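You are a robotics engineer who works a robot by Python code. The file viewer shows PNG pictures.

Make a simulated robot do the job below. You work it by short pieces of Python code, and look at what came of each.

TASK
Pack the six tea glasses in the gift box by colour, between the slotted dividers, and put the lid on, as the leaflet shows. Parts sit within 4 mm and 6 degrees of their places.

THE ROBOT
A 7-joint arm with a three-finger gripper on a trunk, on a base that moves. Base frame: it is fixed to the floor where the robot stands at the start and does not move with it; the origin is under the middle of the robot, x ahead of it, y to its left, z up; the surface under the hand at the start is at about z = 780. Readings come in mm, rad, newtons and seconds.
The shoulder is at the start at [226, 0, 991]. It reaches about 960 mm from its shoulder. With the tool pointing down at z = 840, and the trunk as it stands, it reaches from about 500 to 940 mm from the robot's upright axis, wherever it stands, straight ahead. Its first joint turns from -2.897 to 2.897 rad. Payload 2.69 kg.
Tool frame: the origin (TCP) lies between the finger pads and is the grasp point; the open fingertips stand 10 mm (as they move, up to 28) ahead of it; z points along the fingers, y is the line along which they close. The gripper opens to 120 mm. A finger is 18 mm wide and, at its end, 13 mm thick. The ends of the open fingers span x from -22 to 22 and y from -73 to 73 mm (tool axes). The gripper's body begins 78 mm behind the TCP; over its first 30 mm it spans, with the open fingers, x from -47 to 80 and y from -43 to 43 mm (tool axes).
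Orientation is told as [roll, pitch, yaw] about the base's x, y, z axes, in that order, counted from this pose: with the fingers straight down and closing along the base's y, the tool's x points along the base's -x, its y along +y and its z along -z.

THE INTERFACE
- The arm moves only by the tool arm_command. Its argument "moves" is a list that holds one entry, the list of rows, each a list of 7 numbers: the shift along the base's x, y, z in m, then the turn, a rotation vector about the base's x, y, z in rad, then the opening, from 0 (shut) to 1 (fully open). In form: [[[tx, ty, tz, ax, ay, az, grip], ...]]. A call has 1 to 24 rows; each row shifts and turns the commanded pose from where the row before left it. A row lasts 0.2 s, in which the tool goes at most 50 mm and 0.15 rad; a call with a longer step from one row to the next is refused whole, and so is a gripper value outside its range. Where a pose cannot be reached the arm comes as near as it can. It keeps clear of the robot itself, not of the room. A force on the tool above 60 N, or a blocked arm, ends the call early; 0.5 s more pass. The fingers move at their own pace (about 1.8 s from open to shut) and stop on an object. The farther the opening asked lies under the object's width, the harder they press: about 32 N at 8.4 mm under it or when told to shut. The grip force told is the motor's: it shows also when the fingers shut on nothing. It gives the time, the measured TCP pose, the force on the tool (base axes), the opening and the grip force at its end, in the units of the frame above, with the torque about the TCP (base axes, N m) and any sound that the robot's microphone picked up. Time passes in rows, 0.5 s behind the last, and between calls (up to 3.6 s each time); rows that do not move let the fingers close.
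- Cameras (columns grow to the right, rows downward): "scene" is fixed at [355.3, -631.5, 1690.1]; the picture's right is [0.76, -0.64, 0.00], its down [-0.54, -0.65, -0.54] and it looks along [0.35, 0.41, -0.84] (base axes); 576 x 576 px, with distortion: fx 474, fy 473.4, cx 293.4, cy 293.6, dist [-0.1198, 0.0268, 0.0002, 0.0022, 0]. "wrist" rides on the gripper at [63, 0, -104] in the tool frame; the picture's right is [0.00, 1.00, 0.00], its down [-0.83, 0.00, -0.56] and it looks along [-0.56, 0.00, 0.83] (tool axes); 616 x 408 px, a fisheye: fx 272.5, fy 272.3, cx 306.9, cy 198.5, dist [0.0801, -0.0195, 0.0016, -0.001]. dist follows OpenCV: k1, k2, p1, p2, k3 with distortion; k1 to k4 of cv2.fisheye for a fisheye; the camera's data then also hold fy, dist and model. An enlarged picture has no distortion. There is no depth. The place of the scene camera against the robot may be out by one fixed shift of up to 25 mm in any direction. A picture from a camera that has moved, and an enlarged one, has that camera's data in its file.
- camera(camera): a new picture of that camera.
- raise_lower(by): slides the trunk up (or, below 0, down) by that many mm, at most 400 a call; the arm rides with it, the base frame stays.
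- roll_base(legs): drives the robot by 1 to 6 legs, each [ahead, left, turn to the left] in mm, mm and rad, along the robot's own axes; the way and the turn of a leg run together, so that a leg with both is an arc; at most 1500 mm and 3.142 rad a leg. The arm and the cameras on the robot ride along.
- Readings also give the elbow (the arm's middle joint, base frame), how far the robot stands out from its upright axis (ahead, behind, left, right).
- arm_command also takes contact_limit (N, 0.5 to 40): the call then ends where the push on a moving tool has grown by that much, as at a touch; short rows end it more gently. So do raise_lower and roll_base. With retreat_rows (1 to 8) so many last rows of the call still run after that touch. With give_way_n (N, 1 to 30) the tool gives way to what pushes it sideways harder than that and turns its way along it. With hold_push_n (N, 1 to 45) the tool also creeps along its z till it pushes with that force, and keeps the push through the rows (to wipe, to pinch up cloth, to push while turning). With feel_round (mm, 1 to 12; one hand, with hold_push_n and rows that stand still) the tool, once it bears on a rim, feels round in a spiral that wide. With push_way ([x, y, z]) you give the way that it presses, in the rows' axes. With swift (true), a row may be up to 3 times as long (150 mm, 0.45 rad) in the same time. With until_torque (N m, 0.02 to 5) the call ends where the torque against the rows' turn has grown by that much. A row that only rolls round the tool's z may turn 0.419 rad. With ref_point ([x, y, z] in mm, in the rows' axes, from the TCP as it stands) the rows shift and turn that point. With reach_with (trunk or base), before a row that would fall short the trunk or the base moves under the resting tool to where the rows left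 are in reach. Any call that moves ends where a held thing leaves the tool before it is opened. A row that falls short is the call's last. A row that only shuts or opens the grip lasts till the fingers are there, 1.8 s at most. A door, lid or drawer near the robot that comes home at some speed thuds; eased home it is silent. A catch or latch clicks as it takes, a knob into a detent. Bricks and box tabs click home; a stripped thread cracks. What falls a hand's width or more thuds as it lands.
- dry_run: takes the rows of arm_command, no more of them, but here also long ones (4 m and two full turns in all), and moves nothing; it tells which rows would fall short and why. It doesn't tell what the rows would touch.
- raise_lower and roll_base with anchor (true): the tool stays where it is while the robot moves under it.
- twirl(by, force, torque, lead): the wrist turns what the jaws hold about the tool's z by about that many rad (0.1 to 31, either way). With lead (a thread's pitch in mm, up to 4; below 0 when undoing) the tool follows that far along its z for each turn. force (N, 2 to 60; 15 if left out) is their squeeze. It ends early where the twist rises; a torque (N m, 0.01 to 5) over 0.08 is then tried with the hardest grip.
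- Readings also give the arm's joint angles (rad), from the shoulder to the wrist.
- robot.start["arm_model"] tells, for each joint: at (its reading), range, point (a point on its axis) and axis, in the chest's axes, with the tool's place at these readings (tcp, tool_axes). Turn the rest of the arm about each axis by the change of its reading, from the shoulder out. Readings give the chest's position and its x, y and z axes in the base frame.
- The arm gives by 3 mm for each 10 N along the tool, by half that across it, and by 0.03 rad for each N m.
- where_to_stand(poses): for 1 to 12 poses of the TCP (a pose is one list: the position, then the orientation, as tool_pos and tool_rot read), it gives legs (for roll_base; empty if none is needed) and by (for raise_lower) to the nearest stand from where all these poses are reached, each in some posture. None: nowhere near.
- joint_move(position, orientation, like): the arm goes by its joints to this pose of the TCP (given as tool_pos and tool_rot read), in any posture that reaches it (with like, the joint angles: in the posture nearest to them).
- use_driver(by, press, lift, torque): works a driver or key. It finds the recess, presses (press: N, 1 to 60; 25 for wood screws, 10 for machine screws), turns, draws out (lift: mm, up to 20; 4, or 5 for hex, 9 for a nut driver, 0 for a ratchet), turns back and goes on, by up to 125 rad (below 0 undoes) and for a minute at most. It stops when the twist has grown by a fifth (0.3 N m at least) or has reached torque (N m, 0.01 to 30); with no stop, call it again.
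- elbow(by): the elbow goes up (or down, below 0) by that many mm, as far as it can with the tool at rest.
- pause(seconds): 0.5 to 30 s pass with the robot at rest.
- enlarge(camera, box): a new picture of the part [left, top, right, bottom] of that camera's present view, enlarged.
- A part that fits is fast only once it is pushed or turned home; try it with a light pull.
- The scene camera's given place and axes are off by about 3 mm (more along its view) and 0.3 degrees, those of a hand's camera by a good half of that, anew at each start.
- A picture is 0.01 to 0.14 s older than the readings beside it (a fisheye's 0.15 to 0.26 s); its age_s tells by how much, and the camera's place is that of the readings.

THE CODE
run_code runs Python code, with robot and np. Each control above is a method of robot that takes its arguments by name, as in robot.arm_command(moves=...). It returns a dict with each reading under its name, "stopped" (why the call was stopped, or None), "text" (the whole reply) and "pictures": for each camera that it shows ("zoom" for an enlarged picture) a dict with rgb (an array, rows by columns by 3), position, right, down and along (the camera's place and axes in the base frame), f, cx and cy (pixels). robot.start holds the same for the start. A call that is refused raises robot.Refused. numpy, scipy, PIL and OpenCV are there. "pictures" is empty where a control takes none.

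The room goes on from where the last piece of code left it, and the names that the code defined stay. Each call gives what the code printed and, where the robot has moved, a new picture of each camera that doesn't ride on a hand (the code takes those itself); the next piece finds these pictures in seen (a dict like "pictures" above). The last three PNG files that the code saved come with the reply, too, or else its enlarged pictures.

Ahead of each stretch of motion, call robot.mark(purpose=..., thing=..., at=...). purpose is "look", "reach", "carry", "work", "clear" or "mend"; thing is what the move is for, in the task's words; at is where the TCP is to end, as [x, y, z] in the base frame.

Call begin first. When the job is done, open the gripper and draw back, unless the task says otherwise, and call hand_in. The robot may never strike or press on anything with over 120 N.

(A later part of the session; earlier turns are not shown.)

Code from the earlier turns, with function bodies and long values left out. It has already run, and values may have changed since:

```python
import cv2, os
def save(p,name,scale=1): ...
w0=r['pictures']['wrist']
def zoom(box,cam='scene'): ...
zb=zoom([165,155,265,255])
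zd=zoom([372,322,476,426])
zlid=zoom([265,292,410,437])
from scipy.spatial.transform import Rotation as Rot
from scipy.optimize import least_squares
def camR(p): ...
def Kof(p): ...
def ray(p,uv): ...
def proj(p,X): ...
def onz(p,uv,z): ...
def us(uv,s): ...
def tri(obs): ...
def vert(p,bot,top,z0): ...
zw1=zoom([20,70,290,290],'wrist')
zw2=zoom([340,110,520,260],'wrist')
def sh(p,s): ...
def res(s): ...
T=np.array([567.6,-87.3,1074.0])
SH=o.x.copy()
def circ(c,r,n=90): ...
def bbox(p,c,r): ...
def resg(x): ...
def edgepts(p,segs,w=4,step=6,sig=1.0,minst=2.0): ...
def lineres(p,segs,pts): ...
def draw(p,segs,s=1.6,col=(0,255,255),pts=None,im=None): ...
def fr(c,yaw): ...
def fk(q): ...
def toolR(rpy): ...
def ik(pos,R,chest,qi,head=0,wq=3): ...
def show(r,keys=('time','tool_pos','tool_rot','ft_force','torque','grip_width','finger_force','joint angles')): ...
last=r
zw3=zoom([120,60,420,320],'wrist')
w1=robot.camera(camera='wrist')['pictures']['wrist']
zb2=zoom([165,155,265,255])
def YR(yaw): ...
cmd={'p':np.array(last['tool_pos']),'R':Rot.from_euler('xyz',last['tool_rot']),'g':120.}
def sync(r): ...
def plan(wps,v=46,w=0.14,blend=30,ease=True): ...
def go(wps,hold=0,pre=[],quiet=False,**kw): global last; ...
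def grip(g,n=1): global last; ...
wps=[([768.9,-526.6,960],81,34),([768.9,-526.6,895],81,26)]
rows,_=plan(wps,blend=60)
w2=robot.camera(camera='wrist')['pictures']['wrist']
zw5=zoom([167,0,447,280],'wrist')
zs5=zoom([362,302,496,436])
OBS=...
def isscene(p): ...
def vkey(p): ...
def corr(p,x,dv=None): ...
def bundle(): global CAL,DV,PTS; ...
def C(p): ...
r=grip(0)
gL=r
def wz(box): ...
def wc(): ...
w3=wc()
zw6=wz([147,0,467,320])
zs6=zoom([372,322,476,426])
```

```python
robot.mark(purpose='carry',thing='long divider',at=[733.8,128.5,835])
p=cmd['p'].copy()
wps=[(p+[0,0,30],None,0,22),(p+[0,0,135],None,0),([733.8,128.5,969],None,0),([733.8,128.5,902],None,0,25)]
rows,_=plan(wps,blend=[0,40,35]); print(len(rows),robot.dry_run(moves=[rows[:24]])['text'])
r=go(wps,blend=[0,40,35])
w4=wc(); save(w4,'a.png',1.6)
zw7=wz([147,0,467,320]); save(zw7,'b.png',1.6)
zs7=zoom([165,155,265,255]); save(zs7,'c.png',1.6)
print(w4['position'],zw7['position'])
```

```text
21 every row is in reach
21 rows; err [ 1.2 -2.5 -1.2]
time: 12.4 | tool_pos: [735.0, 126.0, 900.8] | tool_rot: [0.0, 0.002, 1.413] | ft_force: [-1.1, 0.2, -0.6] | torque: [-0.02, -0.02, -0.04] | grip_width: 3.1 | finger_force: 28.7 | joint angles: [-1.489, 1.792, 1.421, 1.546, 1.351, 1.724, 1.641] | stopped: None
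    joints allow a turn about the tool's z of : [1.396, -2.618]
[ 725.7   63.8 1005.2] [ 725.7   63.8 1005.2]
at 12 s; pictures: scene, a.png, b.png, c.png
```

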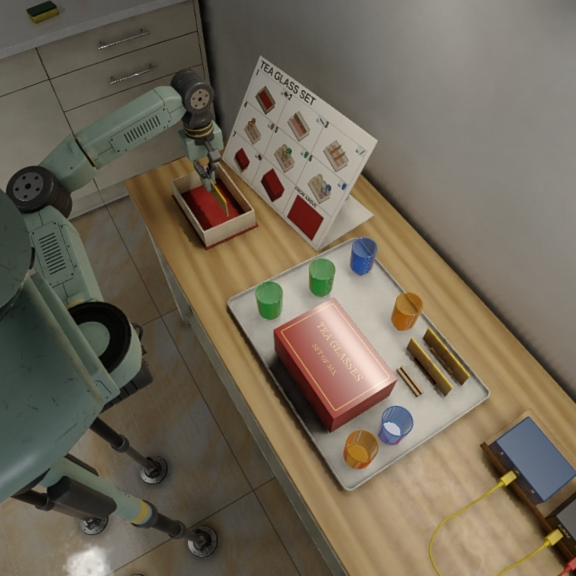

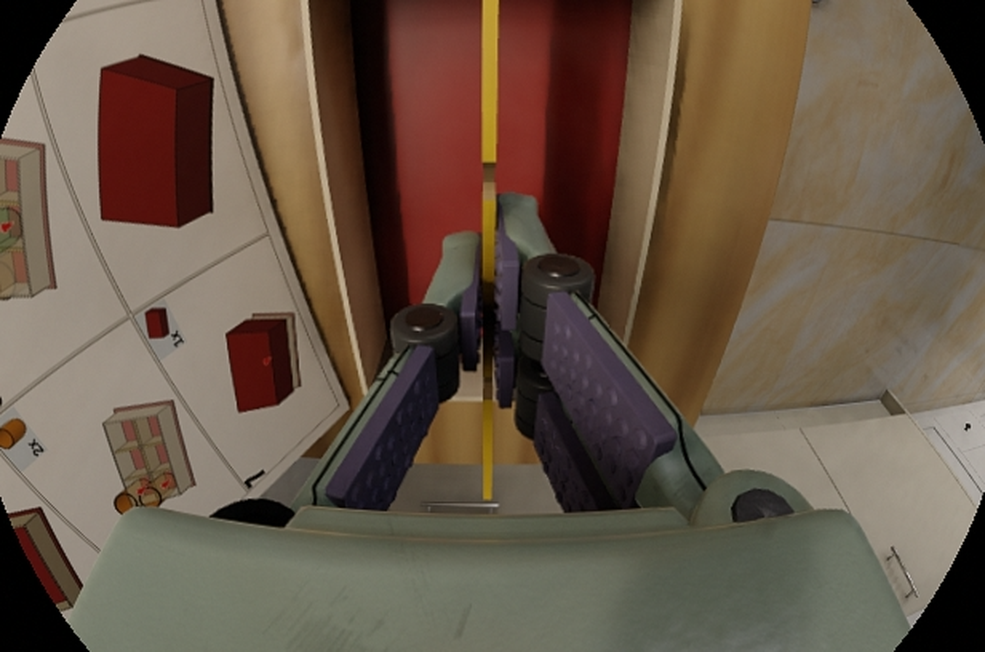

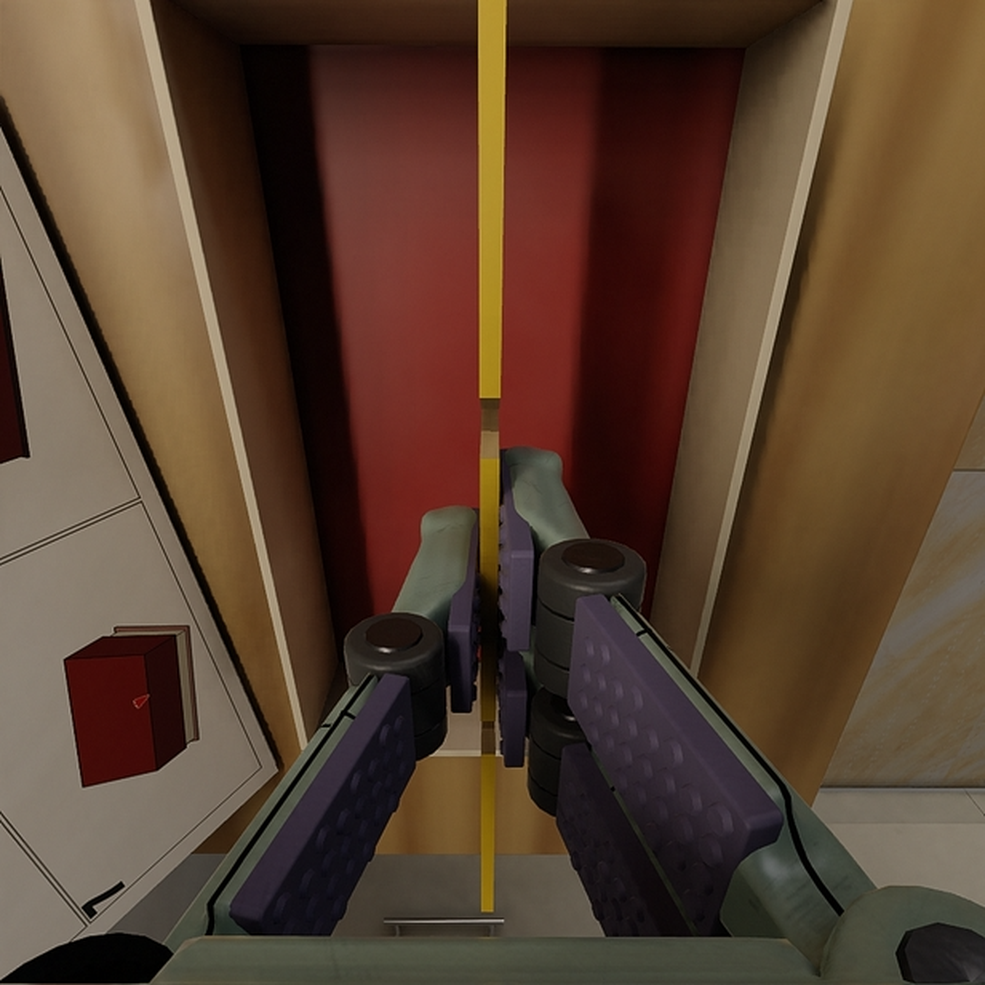

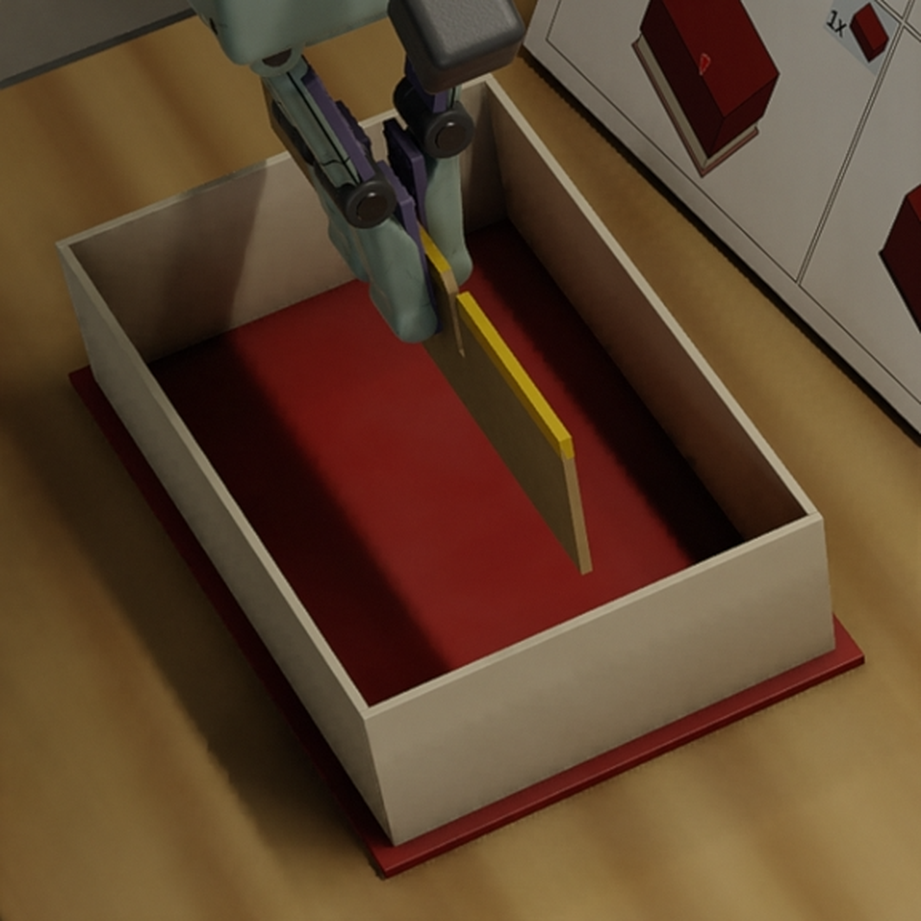

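```python
hL=last
class Fit:
    def __init__(s): s.P={};s.prior={};s.obs=[];s.extra=[]
    def par(s,n,v,sd=None,mean=None):
        s.P[n]=np.atleast_1d(np.array(v,float))
        if sd is not None: s.prior[n]=(s.P[n].copy() if mean is None else np.array(mean,float),np.array(sd,float))
    def view(s,p):
        k=vkey(p)
        if not isscene(p) and k not in s.P: s.par(k,np.zeros(6),[.5,.5,.5,1.4,1.4,1.4])
    def pt(s,p,uv,fn,sc=1.6,sig=1):
        s.view(p); s.obs.append(('p',p,camR(p)@ray(p,us(uv,sc))[0],fn,sig*max(0.7/p['f'],0.00022 if isscene(p) else 0.001)))
    def line(s,p,pts,fn,sig=1):
        if len(pts)<4: return
        s.view(p);d=ray(p,pts)@camR(p).T;keep=np.ones(len(d),bool)
        best=None;rg=np.random.default_rng(0)
        for _ in range(60):
            i,j=rg.choice(len(d),2,replace=False);n=np.cross(d[i],d[j]);n/=np.linalg.norm(n);k=np.abs(d@n)<.5/p['f']
            if best is None or k.sum()>best.sum(): best=k
        d=d[best]
        if len(d)<4: return
        n=np.linalg.svd(d)[2][2];e=d[[0,-1]];e=e-np.outer(e@n,n)
        s.obs.append(('l',p,e,fn,sig*max(0.4/p['f'],0.00013 if isscene(p) else 0.0006)))
    def cam(s,p,P=None):
        P=P or s.P; return corr(p,P['cal'],P.get(vkey(p)))
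    def solve(s,free=None,verbose=True):
        names=[n for n in s.P if free is None or n in free];idx=np.cumsum([0]+[len(s.P[n]) for n in names])
        def un(x): return {**s.P,**{n:x[idx[i]:idx[i+1]] for i,n in enumerate(names)}}
        cache={}
        def f(x,split=False):
            P=un(x);out=[]
            for t,p,d,fn,sg in s.obs:
                k=p.setdefault('_k',vkey(p));kk=(k,P['cal'].tobytes(),P[k].tobytes() if k in P else 0)
                if kk not in cache: q=s.cam(p,P);cache[kk]=(q['position'],np.array([q['right'],q['down'],q['along']]))
                o_,R=cache[kk]
                if t=='p': c=R@(fn(P)-o_);out.append((c/np.linalg.norm(c)-d)/sg)
                else:
                    A,B=fn(P);a=A-o_;b=B-o_;n=R@np.array([a[1]*b[2]-a[2]*b[1],a[2]*b[0]-a[0]*b[2],a[0]*b[1]-a[1]*b[0]]);out.append(d@n/np.linalg.norm(n)/sg)
            if split: return out
            out+=[(P[n]-m)/sd for n,(m,sd) in s.prior.items()]+[np.atleast_1d(e(P)) for e in s.extra]
            return np.concatenate(out)
        o_=least_squares(f,np.concatenate([s.P[n] for n in names]),loss='soft_l1',f_scale=2,x_scale='jac',max_nfev=25,ftol=1e-5)
        s.P=un(o_.x);sd=np.sqrt(np.abs(np.diag(np.linalg.pinv(o_.jac.T@o_.jac))));s.sd={n:sd[idx[i]:idx[i+1]] for i,n in enumerate(names)}
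        if verbose:
            print('cost',round(o_.cost,1),'n',len(o_.fun),'outliers',[(i,round(float(np.abs(e).max()),1)) for i,e in enumerate(f(o_.x,True)) if np.abs(e).max()>3])
            for n in names:
                if verbose is True or n in verbose: print(n if isinstance(n,str) else 'view',s.P[n],'+-',s.sd[n])
def L2W(pose,x,y,z):
    a=np.radians(pose[2]);c,s_=np.cos(a),np.sin(a);return np.array([pose[0]+c*x-s_*y,pose[1]+s_*x+c*y,z])
F=Fit()
F.par('cal',CAL,[15,15,15,4,4,4,1.5,1.5,1.5,4,4,4],np.zeros(12))
F.par('box',[733.8,128.5,-9]);F.par('bd',[65.5,99,2.7,783,838,74,107.5]) # half inner W, half inner L, wall, floor z, top z, plate halves
F.par('lid',[659.5,-398.6,-8.8]);F.par('ld',[72.3,106,781.5,871])
F.par('L',[768,-521,-9]);F.par('S1',[812,-528,-9]);F.par('S2',[857,-535,-9]);F.par('dd',[98,64.5,49.5,33.5,5,1.5]) # half L, half S, height, slot pos, slot half mouth, half thick
F.par('hold',[0,0,3,0,0],[5,1,5,.006,.01])
F.par('tsh',[0,0,0],[1,1,.01])
def BX(sx,sy,kind,n='box'):
    def fn(P):
        w,l,t,z0,z1,pw,pl=P['bd']
        if kind=='pl': return L2W(P[n],sx*pw,sy*pl,z0)
        e=t if kind[0]=='o' else 0
        return L2W(P[n],sx*(w+e),sy*(l+e),z1 if kind[1]=='t' else z0)
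    return fn
def LD(sx,sy,top,n='lid'): return lambda P: L2W(P[n],sx*P['ld'][0],sy*P['ld'][1],P['ld'][2+top])
def DVp(n,sy,top,sx=0): return lambda P: L2W(P[n],sx*P['dd'][5],sy*P['dd'][0 if n=='L' else 1],P['ld'][2]+top*P['dd'][2])
M={'LA':LD(-1,1,1),'LB':LD(-1,-1,1),'LC':LD(1,-1,1),'LD':LD(1,1,1),'LCb':LD(1,-1,0),'LBb':LD(-1,-1,0),'LAb':LD(-1,1,0),'Lp':DVp('L',1,1),'Lm':DVp('L',-1,1),'S1m':DVp('S1',-1,1),'S1p':DVp('S1',1,1),'S2m':DVp('S2',-1,1),'S2p':DVp('S2',1,1),'S2mb':DVp('S2',-1,0,-1),'S1mb':DVp('S1',-1,0,-1),
'BA':BX(-1,-1,'ot'),'BB':BX(1,-1,'ot'),'BC':BX(-1,1,'ot'),'BD':BX(1,1,'ot'),'PA':BX(-1,-1,'pl'),'PB':BX(1,-1,'pl')}
for n in OBS:
    for p,u in OBS[n]: F.pt(p,u,M[n])
for u,(a,b) in zip([[496.5,394],[496,442],[494,671],[493.5,702]],[(-1,-1),(-1,1),(1,-1),(1,1)]):
    F.pt(zw5,u,lambda P,a=a,b=b:L2W(P['L'],0,a*P['dd'][3]+b*P['dd'][4],P['ld'][2]+P['dd'][2]))
for u,n in (([163,193],'S1m'),([277,199],'S1mb'),([49,198],'S2mb'),([124,830],'S2p'),([701,497],'LCb'),([877,748],'LC')): F.pt(zw6,u,lambda P,n=n:M[n](P)+P['tsh'],sig=1.5)
F.pt(zb2,[393,846],BX(-1,-1,'ob'));F.pt(zb2,[835,650],BX(1,-1,'ob'));F.pt(zb2,[508,218],BX(1,1,'ib'));F.pt(zb2,[68,374],BX(-1,1,'pl'))
F.pt(zw7,[746,48],BX(-1,-1,'ib'),sig=1.5);F.pt(zw7,[241,44],BX(1,-1,'ib'),sig=2)
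Rc_t=np.array([[0,1,0],[-0.8307,0,-0.5567],[-0.5567,0,0.8307]]) # rows: right, down, along in tool axes
def toolpose(p,rd,P):
    dv=P[vkey(p)];return np.array(rd['tool_pos'])+dv[:3],Rot.from_rotvec(-dv[3:]/1000).as_matrix()@toolR(rd['tool_rot'])
F.solve(verbose=['cal','box','bd','dd','ld'])
print('mount',toolR(hL['tool_rot']).T@(w4['position']-np.array(hL['tool_pos'])),toolR(gL['tool_rot']).T@(w3['position']-np.array(gL['tool_pos'])),toolR(robot.start['tool_rot']).T@(w0['position']-T))
with np.printoptions(precision=4): print(camR(w4)@toolR(hL['tool_rot']),camR(w3)@toolR(gL['tool_rot']),camR(w0)@toolR(robot.start['tool_rot']))
def boxsegs(P,kinds=('ot','it'),n='box'):
    cs=[(-1,-1),(1,-1),(1,1),(-1,1)];return [(BX(*cs[i],k,n)(P),BX(*cs[(i+1)%4],k,n)(P)) for k in kinds for i in range(4)]
save(draw(F.cam(zw7),boxsegs(F.P,('ot','it','ib'))),'a.png');save(draw(F.cam(zs7),boxsegs(F.P,('ot','it','ib'))),'b.png')
```

```text
cost 38.2 n 254 outliers []
cal [ -5.45 -12.46   5.7    1.69   2.48   0.94   0.09   0.4    0.33   0.7   -6.11  -0.63] +- [1.86 1.69 2.31 1.61 1.59 1.53 0.7  1.06 1.32 1.91 1.73 1.66]
box [734.57 127.67  -8.99] +- [0.75 0.76 0.1 ]
bd [ 65.47  98.78   2.52 783.95 838.43  73.89 107.86] +- [0.39 0.45 0.36 1.83 1.78 0.2  0.31]
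ld [ 72.11 105.58 783.06 873.08] +- [0.19 0.22 1.72 1.63]
dd [97.72 64.39 49.48 33.5   4.83  1.59] +- [0.26 0.18 0.59 0.18 0.15 0.34]
mount [  63.1    -0.59 -104.27] [  64.25   -0.5  -104.07] [  63.21    0.1  -102.97]
[[ 0.005   1.     -0.0003]
 [-0.8304  0.004  -0.5572]
 [-0.5572  0.003   0.8304]] [[ 0.0038  1.      0.    ]
 [-0.8308  0.0032 -0.5566]
 [-0.5566  0.0021  0.8308]] [[ 0.0039  1.      0.0019]
 [-0.8299  0.0043 -0.5579]
 [-0.558   0.0006  0.8299]]
at 12 s; pictures: a.png, b.png
```

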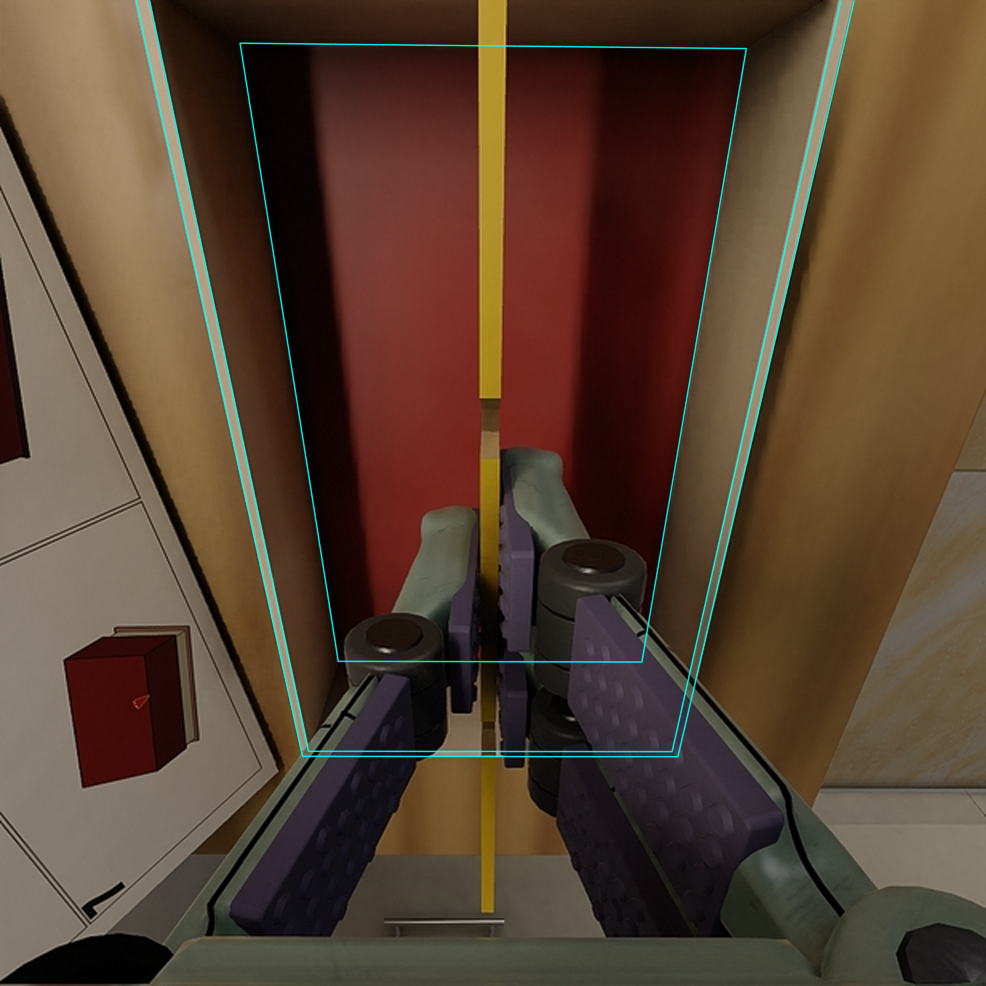

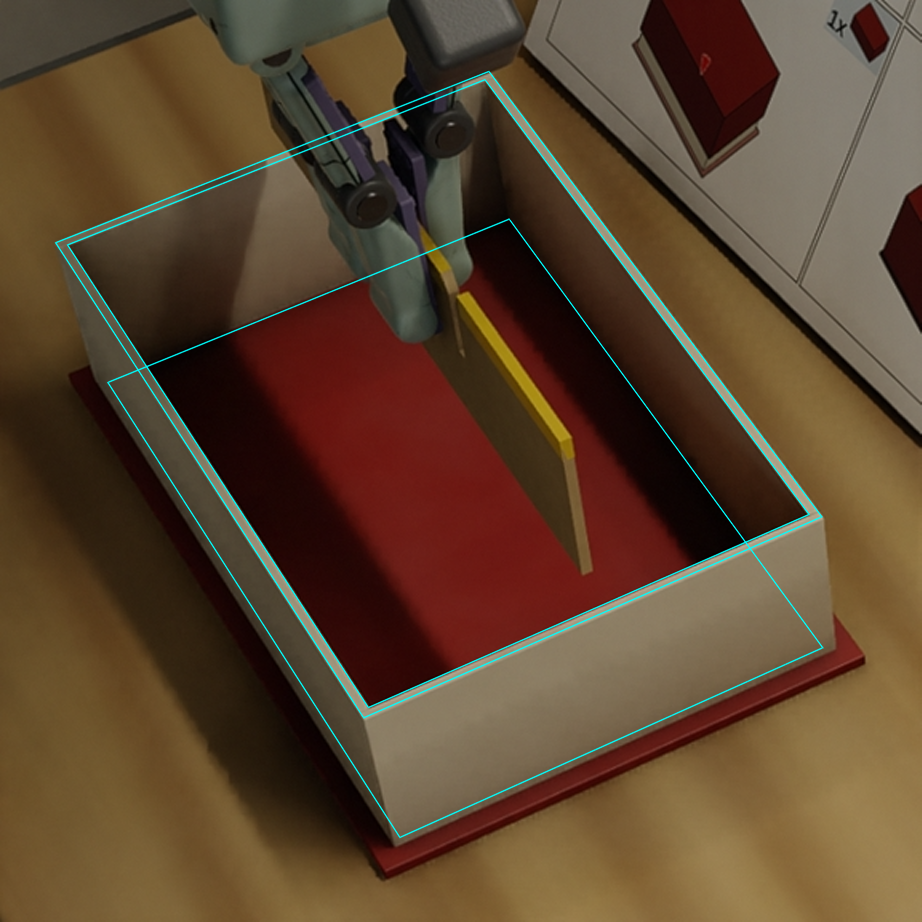

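```python
def addline(p,fa,fb,t0=0,t1=1,w=2,sig=1,minst=2.0):
    A,B=fa(F.P),fb(F.P);pts=edgepts(F.cam(p),[(A+(B-A)*t0,A+(B-A)*t1)],w=w,step=3,sig=.7,minst=minst)[0]
    F.line(p,pts,lambda P:(fa(P),fb(P)),sig);return pts
for k in ('ot','it'):
    addline(zw7,BX(-1,-1,k),BX(-1,1,k),.05,.7,w=3);addline(zw7,BX(1,-1,k),BX(1,1,k),.05,.9,w=3);addline(zw7,BX(1,1,k),BX(-1,1,k),.31,.46,w=1.5)
    addline(zb2,BX(-1,-1,k),BX(-1,1,k));addline(zb2,BX(1,-1,k),BX(1,1,k),0,.75);addline(zb2,BX(-1,-1,k),BX(1,-1,k));addline(zb2,BX(-1,1,k),BX(1,1,k),0,.6)
addline(zw7,BX(-1,-1,'ib'),BX(1,-1,'ib'));addline(zw7,BX(-1,-1,'ib'),BX(-1,1,'ib'),0,.8);addline(zb2,BX(-1,1,'ib'),BX(1,1,'ib'),.15,.85);addline(zb2,BX(-1,-1,'ob'),BX(1,-1,'ob'))
F.par('H',[735,126,900,-9,0,0],[9,9,9,3,.4,.3])
def HP(n,x,yf,zf):
    def fn(P):
        h=P[n];return h[:3]+Rot.from_euler('xyz',[h[4],h[5],h[3]],degrees=True).apply([x,yf(P['dd']),zf(P['dd'])])
    return fn
z0=lambda d:0
for u,(a,b) in zip([[490,398],[489.5,459],[488.5,721],[488.5,754.5]],[(-1,-1),(-1,1),(1,-1),(1,1)]):
    F.pt(zw7,u,HP('H',0,lambda d,a=a,b=b:a*d[3]+b*d[4],z0))
F.pt(zw7,[488,911],HP('H',0,lambda d:d[0],z0))
F.pt(zs7,[566,438.5],HP('H',0,lambda d:-d[0],z0));F.pt(zs7,[586.5,573],HP('H',0,lambda d:-d[0],lambda d:-d[2]));F.pt(zs7,[463,294],HP('H',0,lambda d:-d[3]-d[4],z0))
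F.solve()
d=F.P['H'][:2]-F.P['box'][:2];print('offset in box axes',YR(9).apply([d[0],d[1],0]))
zz=zoom([218,198,242,222]);save(draw(F.cam(zz),[(HP('H',0,lambda d:-d[0],z0)(F.P),HP('H',0,lambda d:-d[0],lambda d:-d[2])(F.P))]+boxsegs(F.P)),'a.png')
```

```text
cost 51.9 n 320 outliers []
cal [ -5.95 -11.33   6.29   2.95   2.89   1.29   0.32   0.37   0.39   0.55  -4.69  -0.5 ] +- [1.43 1.35 1.97 1.12 1.16 1.26 0.62 0.98 1.29 1.52 1.38 1.42]
box [734.75 127.57  -8.99] +- [0.65 0.63 0.08]
bd [ 65.39  98.73   2.8  784.18 837.85  73.88 108.03] +- [0.1  0.17 0.08 1.59 1.57 0.2  0.29]
lid [ 660.33 -399.05   -8.49] +- [0.63 0.62 0.09]
ld [ 72.13 105.57 783.1  873.27] +- [0.16 0.19 1.65 1.59]
L [ 768.4  -520.44   -9.04] +- [0.67 0.69 0.11]
S1 [ 812.71 -527.4    -8.98] +- [0.7  0.71 0.17]
S2 [ 857.24 -534.38   -9.03] +- [0.72 0.72 0.15]
dd [97.69 64.39 49.89 33.48  4.85  1.39] +- [0.22 0.16 0.4  0.14 0.09 0.28]
hold [ 0. -0.  3. -0.  0.] +- [5.   1.   5.   0.01 0.01]
tsh [ 0.61 -1.04  0.  ] +- [0.64 0.67 0.01]
view [-0.39  0.29 -0.2  -0.87 -0.59 -0.42] +- [0.49 0.47 0.42 1.18 1.2  1.04]
view [ 0.45 -0.3  -0.27 -0.75  0.78  0.34] +- [0.49 0.47 0.43 1.16 1.27 1.06]
view [ 0.01 -0.16  3.75 -0.22  0.17 -0.44] +- [0.45 0.46 0.56 1.3  1.26 1.09]
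view [-0.15  0.24 -0.41 -0.12  0.39 -0.8 ] +- [0.47 0.49 0.46 1.34 1.34 1.32]
view [ 0.09 -0.06 -0.15  0.63  0.53  1.15] +- [0.48 0.48 0.45 1.26 1.3  1.11]
H [735.32 126.57 902.07  -9.07  -0.03   0.22] +- [0.65 0.69 1.62 0.14 0.2  0.27]
offset in box axes [ 0.73 -0.9   0.  ]
at 12 s; pictures: a.png
```

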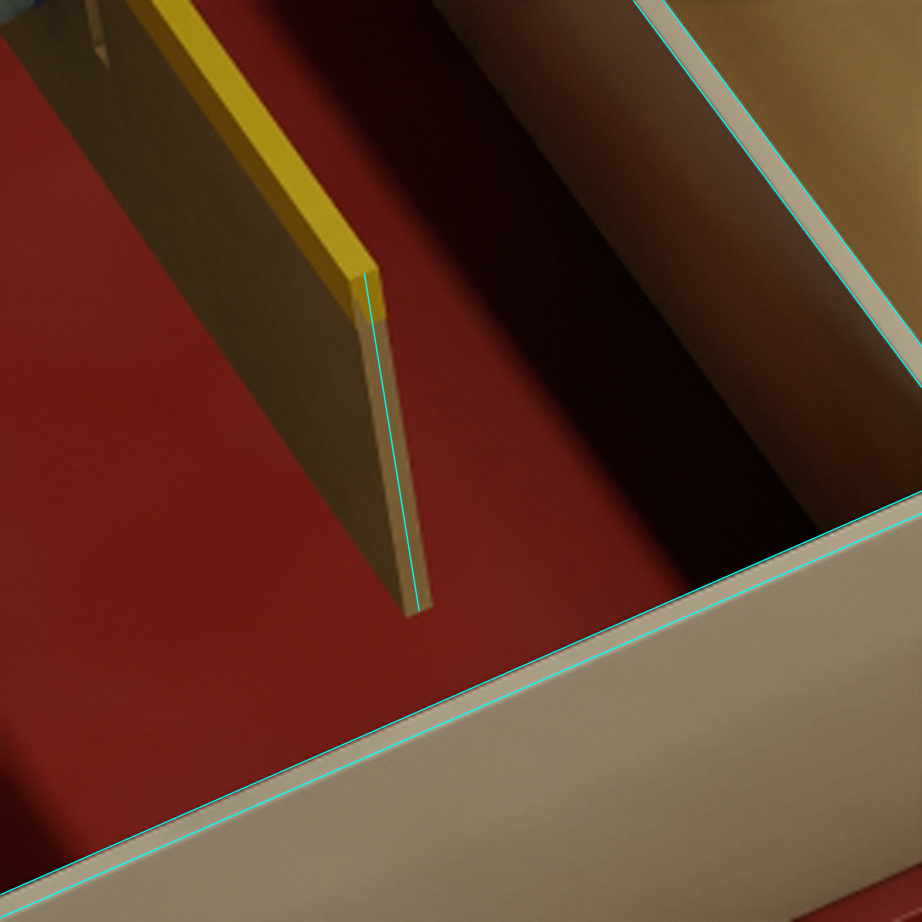

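```python
rr=robot.camera(camera='wrist');print(rr['text']);print(rr.keys())
zw8=wz([147,0,467,320]);zs8=zoom([165,155,265,255]);print(zw8['position'],zw7['position'])
def track(pa,pb,uv,sc=1.6,h=10,srch=12):
    u,v=us(uv,sc);up=4
    A=cv2.getRectSubPix(pa['rgb'],(2*h+1,2*h+1),(float(u),float(v)));B=cv2.getRectSubPix(pb['rgb'],(2*(h+srch)+1,)*2,(float(u),float(v)))
    m=cv2.matchTemplate(cv2.resize(B,None,fx=up,fy=up,interpolation=cv2.INTER_CUBIC),cv2.resize(A,None,fx=up,fy=up,interpolation=cv2.INTER_CUBIC),cv2.TM_CCOEFF_NORMED)
    j,i=np.unravel_index(m.argmax(),m.shape);return (np.array([i,j])/up-srch)*sc,m.max()
for u in ([566,438.5],[586.5,573],[822,516]): print('scene',track(zs7,zs8,u))
for u in ([746,48],[277,768],[140,498],[488,911],[28,457]): print('wrist',track(zw7,zw8,u))
```

```text
taken
dict_keys(['stopped', 'text', 'taken', 'pictures'])
[ 725.7   63.8 1005.2] [ 725.7   63.8 1005.2]
scene (array([0., 0.]), np.float32(0.99948233))
scene (array([0., 0.]), np.float32(0.9981672))
scene (array([0., 0.]), np.float32(0.9992556))
wrist (array([0., 0.]), np.float32(0.98712754))
wrist (array([0., 0.]), np.float32(0.9985961))
wrist (array([0., 0.]), np.float32(0.99710363))
wrist (array([0., 0.]), np.float32(0.99933404))
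wrist (array([0., 0.]), np.float32(0.9998406))
at 12 s; pictures: 049_zoom.png, 050_zoom.png
```

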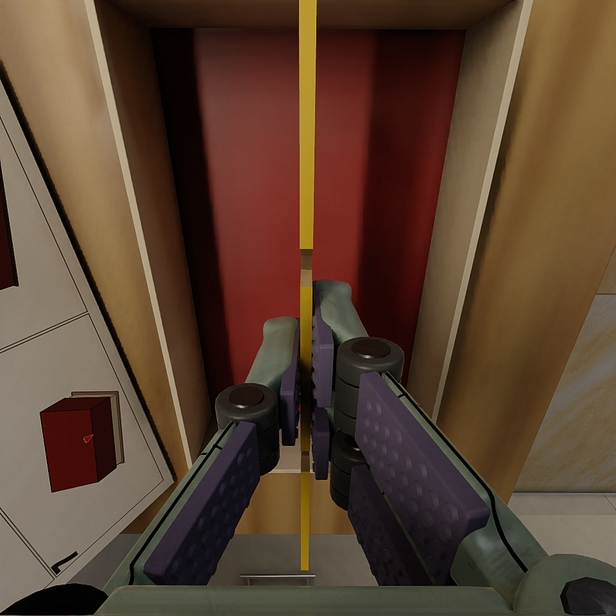

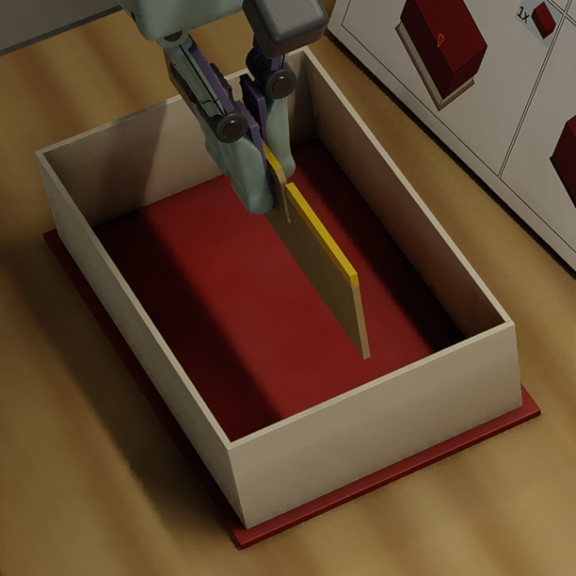

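```python
k7=vkey(zw7);k5=vkey(zw5)
F.prior[k5]=(np.array([0,0,3,0,0,0.]),np.array([1,1,2.5,2,2,2]))
F.prior[k7]=(np.array([0,0,1.5,0,0,0.]),np.array([.7,.7,1.5,1.6,1.6,1.6]))
F.par('lag',[0,0,1.2],[.4,.4,1.0])
for i,ob in enumerate(F.obs):
    if ob[1] is zs7: F.obs[i]=ob[:3]+((lambda P,fn=ob[3]:fn(P)-P['lag']),ob[4])
F.solve()
d=F.P['H'][:2]-F.P['lag'][:2]-F.P['box'][:2];print('offset in box axes',YR(9).apply([d[0],d[1],0]))
```

```text
cost 39.1 n 323 outliers []
cal [ -5.72 -11.09   6.46   3.32   3.14   1.1    0.32   0.46   0.46   0.74  -4.19  -0.  ] +- [1.59 1.48 2.15 1.19 1.18 1.55 0.68 1.03 1.3  1.63 1.53 1.64]
box [734.97 127.39  -8.98] +- [0.76 0.75 0.09]
bd [ 65.38  98.68   2.8  784.35 838.02  73.87 108.01] +- [0.12 0.19 0.08 1.77 1.75 0.21 0.31]
lid [ 660.52 -399.22   -8.48] +- [0.74 0.76 0.1 ]
ld [ 72.1  105.5  783.98 873.92] +- [0.18 0.22 1.68 1.6 ]
L [ 768.45 -520.52   -9.02] +- [0.84 0.87 0.12]
S1 [ 812.75 -527.48   -8.95] +- [0.88 0.89 0.18]
S2 [ 857.29 -534.46   -9.  ] +- [0.91 0.92 0.17]
dd [97.64 64.34 49.99 33.46  4.85  1.32] +- [0.25 0.18 0.42 0.16 0.09 0.28]
hold [ 0.  0.  3. -0. -0.] +- [5.   1.   5.   0.01 0.01]
tsh [ 0.53 -0.91 -0.  ] +- [0.75 0.79 0.01]
view [-0.39  0.31  0.01 -0.83 -0.4  -0.46] +- [0.49 0.48 0.42 1.19 1.21 1.06]
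view [ 0.45 -0.33 -0.06 -0.67  1.11  0.44] +- [0.5  0.48 0.43 1.16 1.33 1.08]
view [-0.07 -0.27  4.84  0.35  0.26 -0.58] +- [0.73 0.75 0.55 1.75 1.68 1.31]
view [-0.13  0.21  0.11 -0.27  0.51 -0.8 ] +- [0.48 0.49 0.43 1.35 1.35 1.32]
view [ 0.19 -0.23  0.    1.12  0.45  1.13] +- [0.65 0.66 0.85 1.49 1.47 1.17]
H [735.49 126.38 902.38  -9.06  -0.11   0.2 ] +- [0.76 0.81 1.81 0.16 0.27 0.27]
lag [-0.07 -0.11  0.34] +- [0.31 0.36 0.72]
offset in box axes [ 0.72 -0.79  0.  ]
at 12 s; pictures: none, as the robot has not moved
```

```python
p=cmd['p']+[-.6,.9,0]
r=go([(p+[0,0,-6],None,0,5),(p+[0,0,-62],None,0,5),(p+[0,0,-70],None,0,2)],blend=0,ease=False,contact_limit=4)
zw8=wz([147,0,467,320]);zs8=zoom([165,155,265,255]);save(zw8,'a.png',1.6);save(zs8,'b.png',1.6)
```

```text
17 rows; err [ 1.2  0.1 55.2]
time: 13.9 | tool_pos: [734.4, 129.5, 887.2] | tool_rot: [0.002, 0.0, 1.413] | ft_force: [-1.5, 0.5, -1.3] | torque: [0.01, 0.0, 0.04] | grip_width: 3.1 | finger_force: 29.4 | joint angles: [-1.494, 1.773, 1.438, 1.557, 1.368, 1.705, 1.642] | stopped: stopped in row 5: the force on the tool changed by as much as was asked; the commanded pose now lies on the row's line, as far along as the tool got
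    joints allow a turn about the tool's z of : [1.222, -2.967]
    stopped in row 5 : the force on the tool changed by as much as was asked; the commanded pose now lies on the row's line, as far along as the tool got
at 14 s; pictures: scene, a.png, b.png
```

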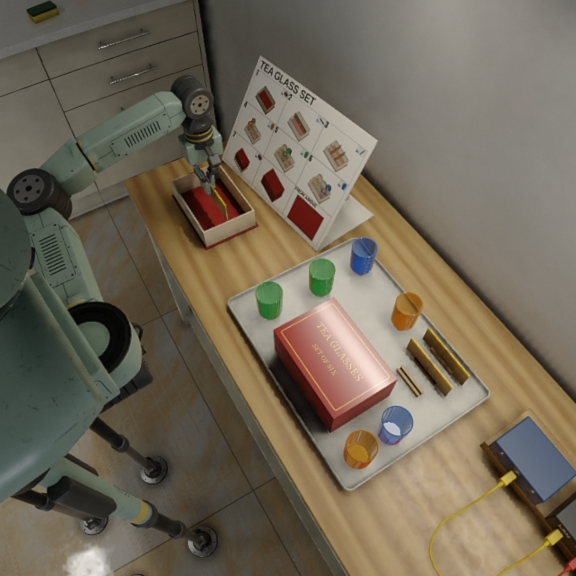

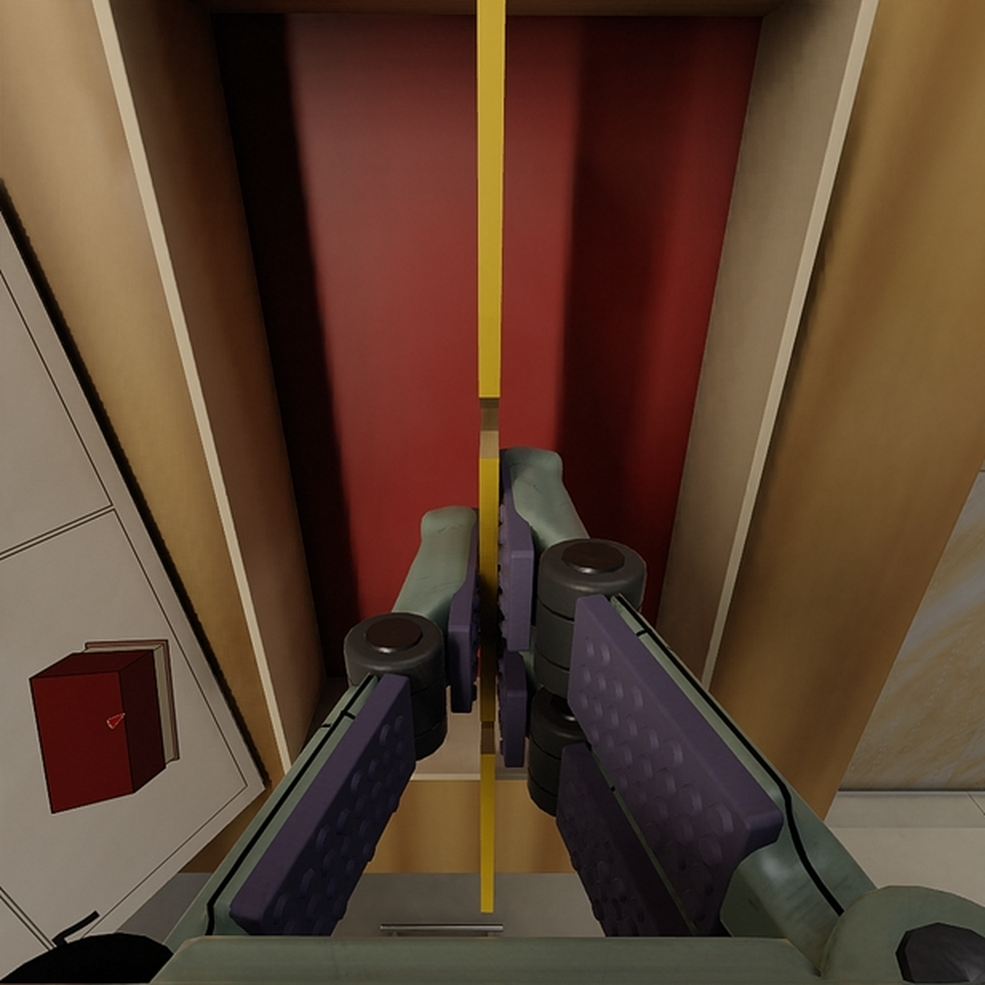

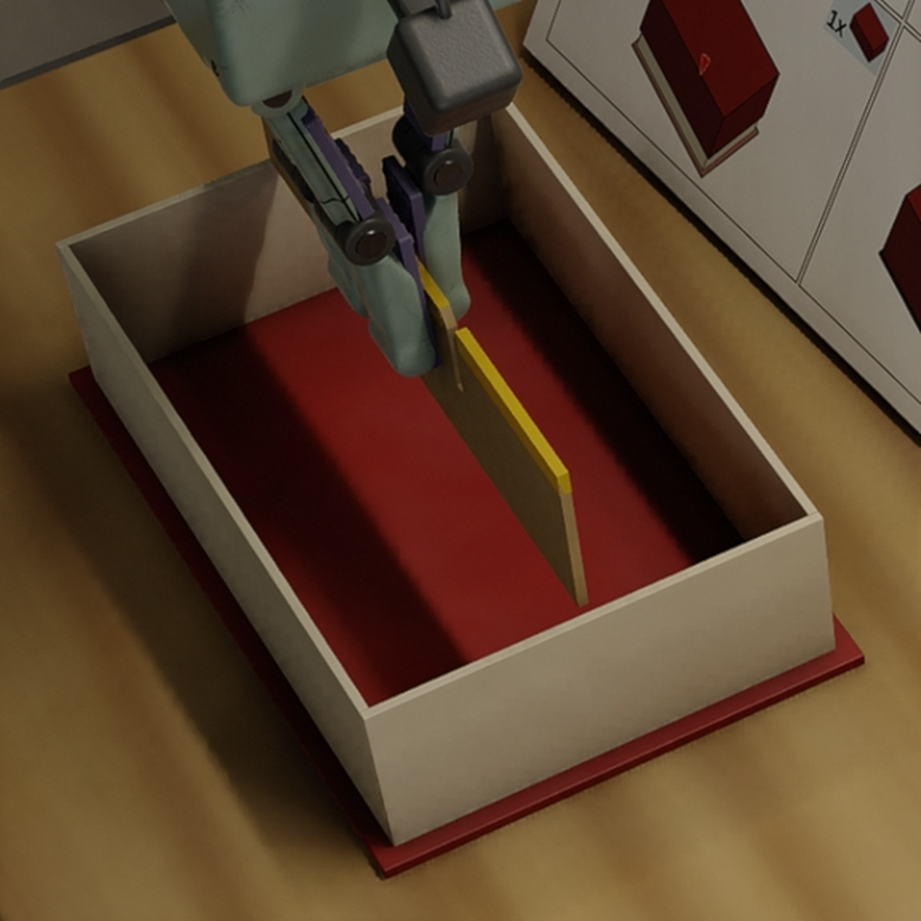

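```python
def inbox(X,n='box'):
    b=F.P[n];return YR(-b[2]).apply(np.array(X)-[b[0],b[1],0])
print(inbox(onz(F.cam(zs8),us([582.5,604],1.6),838.5)))
p=cmd['p']+YR(-9).apply([0.2,-2.4,0])
r=go([(p+[0,0,.6],None,0,1.3),(p+[0,0,-3],None,0,1.5),(p+[0,0,-48],None,0,5),(p+[0,0,-57],None,0,2)],blend=0,ease=False,contact_limit=4)
zw8=wz([147,0,467,320]);zs8=zoom([165,155,265,255]);save(zw8,'a.png',1.6);save(zs8,'b.png',1.6)
```

```text
[[ -1.45 -95.91 838.5 ]]
18 rows; err [-1.62  0.4   2.7 ]
time: 18.2 | tool_pos: [732.6, 127.5, 832.9] | tool_rot: [-0.002, 0.005, 1.412] | ft_force: [-0.6, 0.3, 0.8] | torque: [-0.08, 0.02, 0.02] | grip_width: 3.1 | finger_force: 28.8 | joint angles: [-1.508, 1.705, 1.503, 1.606, 1.431, 1.634, 1.625] | stopped: stopped in row 18: the force on the tool changed by as much as was asked; the commanded pose now lies on the row's line, as far along as the tool got
    joints allow a turn about the tool's z of : [1.396, -4.538]
    stopped in row 18 : the force on the tool changed by as much as was asked; the commanded pose now lies on the row's line, as far along as the tool got
at 18 s; pictures: scene, a.png, b.png
```

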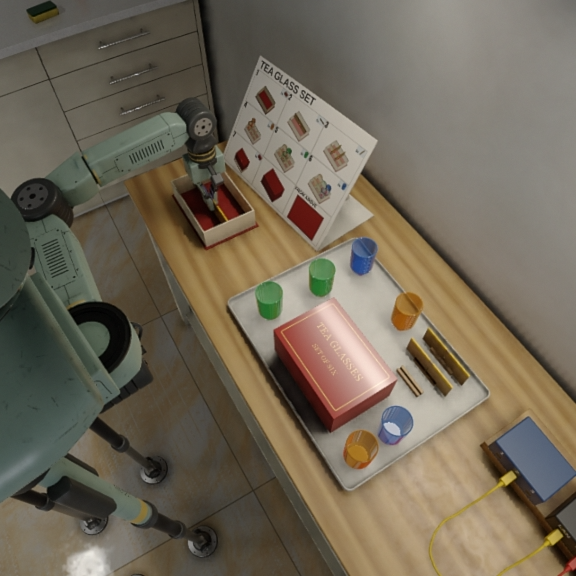

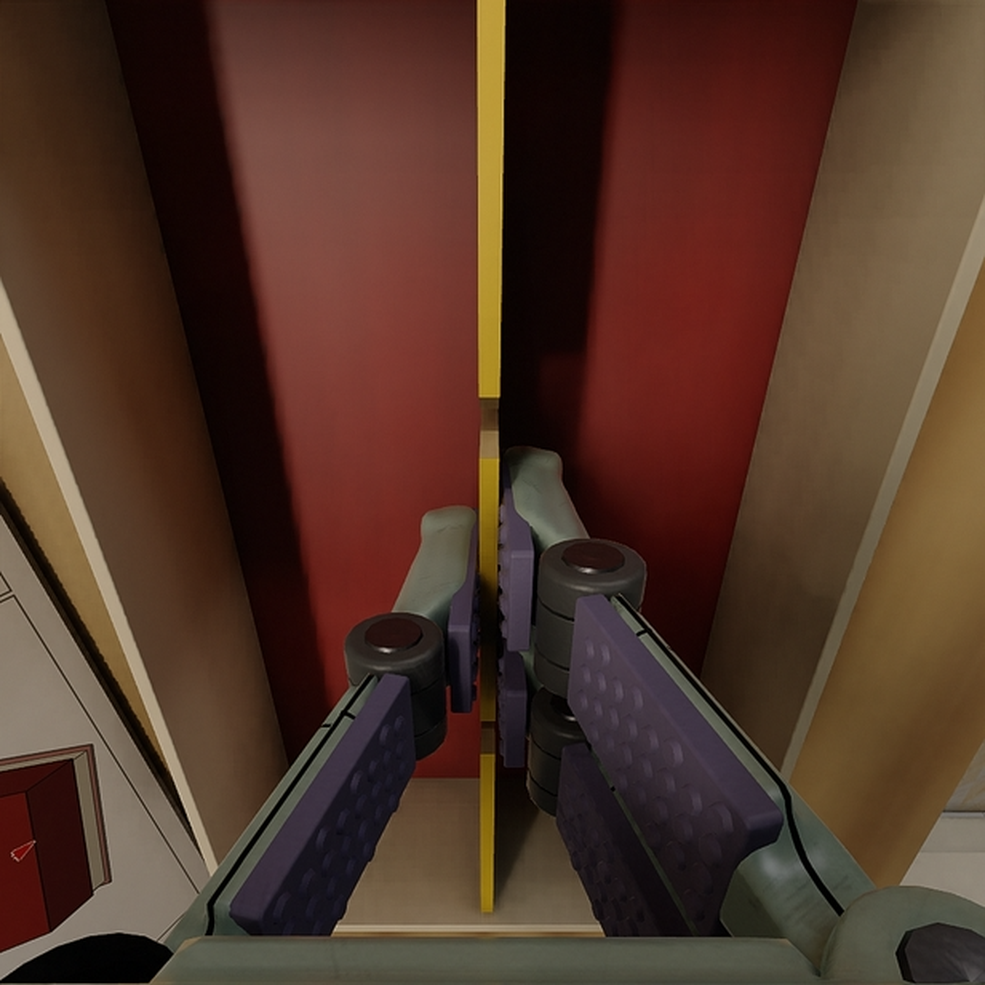

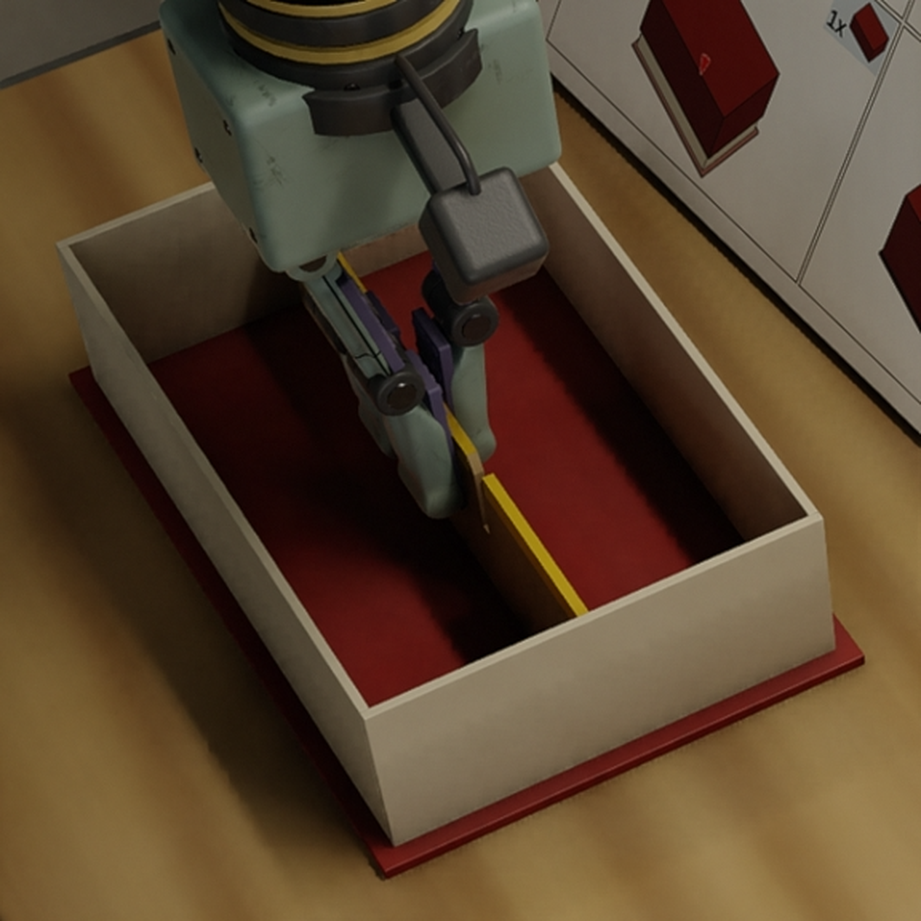

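```python
def register(p,lines,w=5,verbose=True):
    F.view(p);k=vkey(p);F.prior[k]=(np.zeros(6),np.array([1,1,1,2.5,2.5,2.5]));n0=len(F.obs);old=F.obs
    for ww in (w,2):
        F.obs=[]
        for fa,fb,t0,t1 in lines: addline(p,fa,fb,t0,t1,w=ww)
        F.solve(free=[k],verbose=verbose and ww==2)
    F.obs=old+F.obs
register(zw8,[(BX(-1,-1,'ib'),BX(-1,1,'ib'),0,.7),(BX(1,-1,'ib'),BX(1,1,'ib'),0,.9),(BX(1,1,'ib'),BX(-1,1,'ib'),.31,.46),(BX(1,-1,'it'),BX(1,1,'it'),.3,.8),(BX(-1,-1,'ot'),BX(-1,1,'ot'),.3,.65)],w=4)
c=F.cam(zw8)
print(inbox(onz(c,us([[490.5,5],[489,397],[487.5,755],[487,911]],1.6),834)))
print(inbox(onz(F.cam(zs8),us([[488,475],[583,606]],1.6),834.3)))
save(draw(c,boxsegs(F.P,('ot','it','ib'))),'a.png')
```

```text
cost 18.9 n 75 outliers []
view [-0.36  1.63 -1.05  2.62  6.34 -2.58] +- [0.53 0.57 0.18 2.02 3.09 1.5 ]
[[ -2.76 -80.16 834.  ]
 [ -2.77 -36.53 834.  ]
 [ -2.76  39.07 834.  ]
 [ -2.8   96.94 834.  ]]
[[ -1.26 -37.69 834.3 ]
 [ -0.39 -93.06 834.3 ]]
at 18 s; pictures: a.png
```

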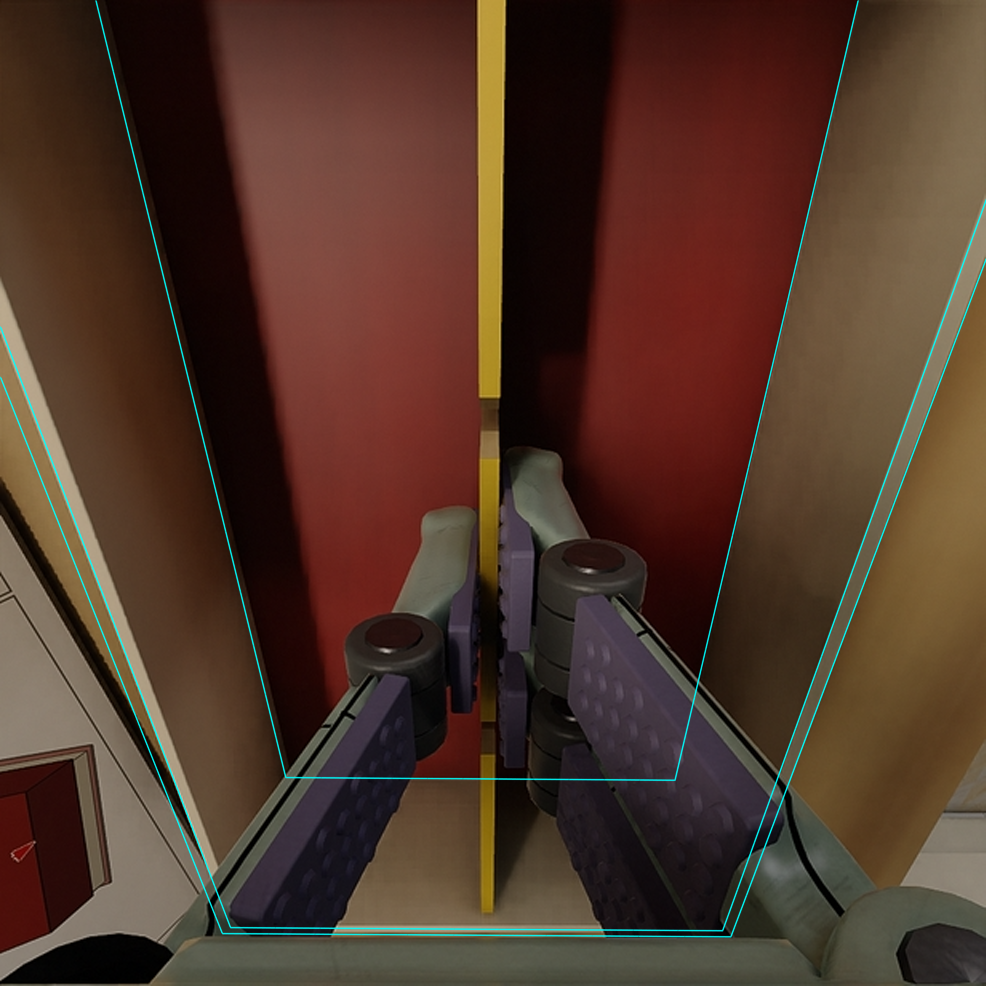

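```python
F.obs=[ob for ob in F.obs if ob[1] is not zw8];F.P[vkey(zw8)]*=0
cmd['R']=YR(81)
r=go([(cmd['p']+YR(-9).apply([1.2,0,0]),81.2,0)],hold=1)
zw9=wz([147,0,467,320]);save(zw9,'a.png',1.6)
robot.mark(purpose='clear',thing='long divider',at=[734,127,900])
r=grip(20)
zw10=wz([147,0,467,320]);save(zw10,'b.png',1.6)
zs10=zoom([165,155,265,255]);save(zs10,'c.png',1.6)
```

```text
2 rows; err [-0.69 -0.51 -0.7 ]
time: 18.7 | tool_pos: [733.1, 126.8, 832.2] | tool_rot: [0.001, 0.001, 1.41] | ft_force: [0.3, -1.1, -0.1] | torque: [-0.04, 0.02, -0.05] | grip_width: 3.1 | finger_force: 29.2 | joint angles: [-1.506, 1.705, 1.503, 1.606, 1.431, 1.635, 1.623] | stopped: None
    joints allow a turn about the tool's z of : [1.396, -4.538]
time: 19.5 | tool_pos: [733.4, 127.1, 831.9] | tool_rot: [-0.002, 0.0, 1.417] | ft_force: [-0.2, -1.1, 0.3] | torque: [0.02, 0.01, -0.02] | grip_width: 20.2 | finger_force: 0.0 | joint angles: [-1.506, 1.705, 1.504, 1.607, 1.433, 1.632, 1.618] | stopped: None
    mean force : [-0.21, -0.09, 0.5]
    joints allow a turn about the tool's z of : [1.396, -4.538]
at 20 s; pictures: scene, a.png, b.png, c.png
```

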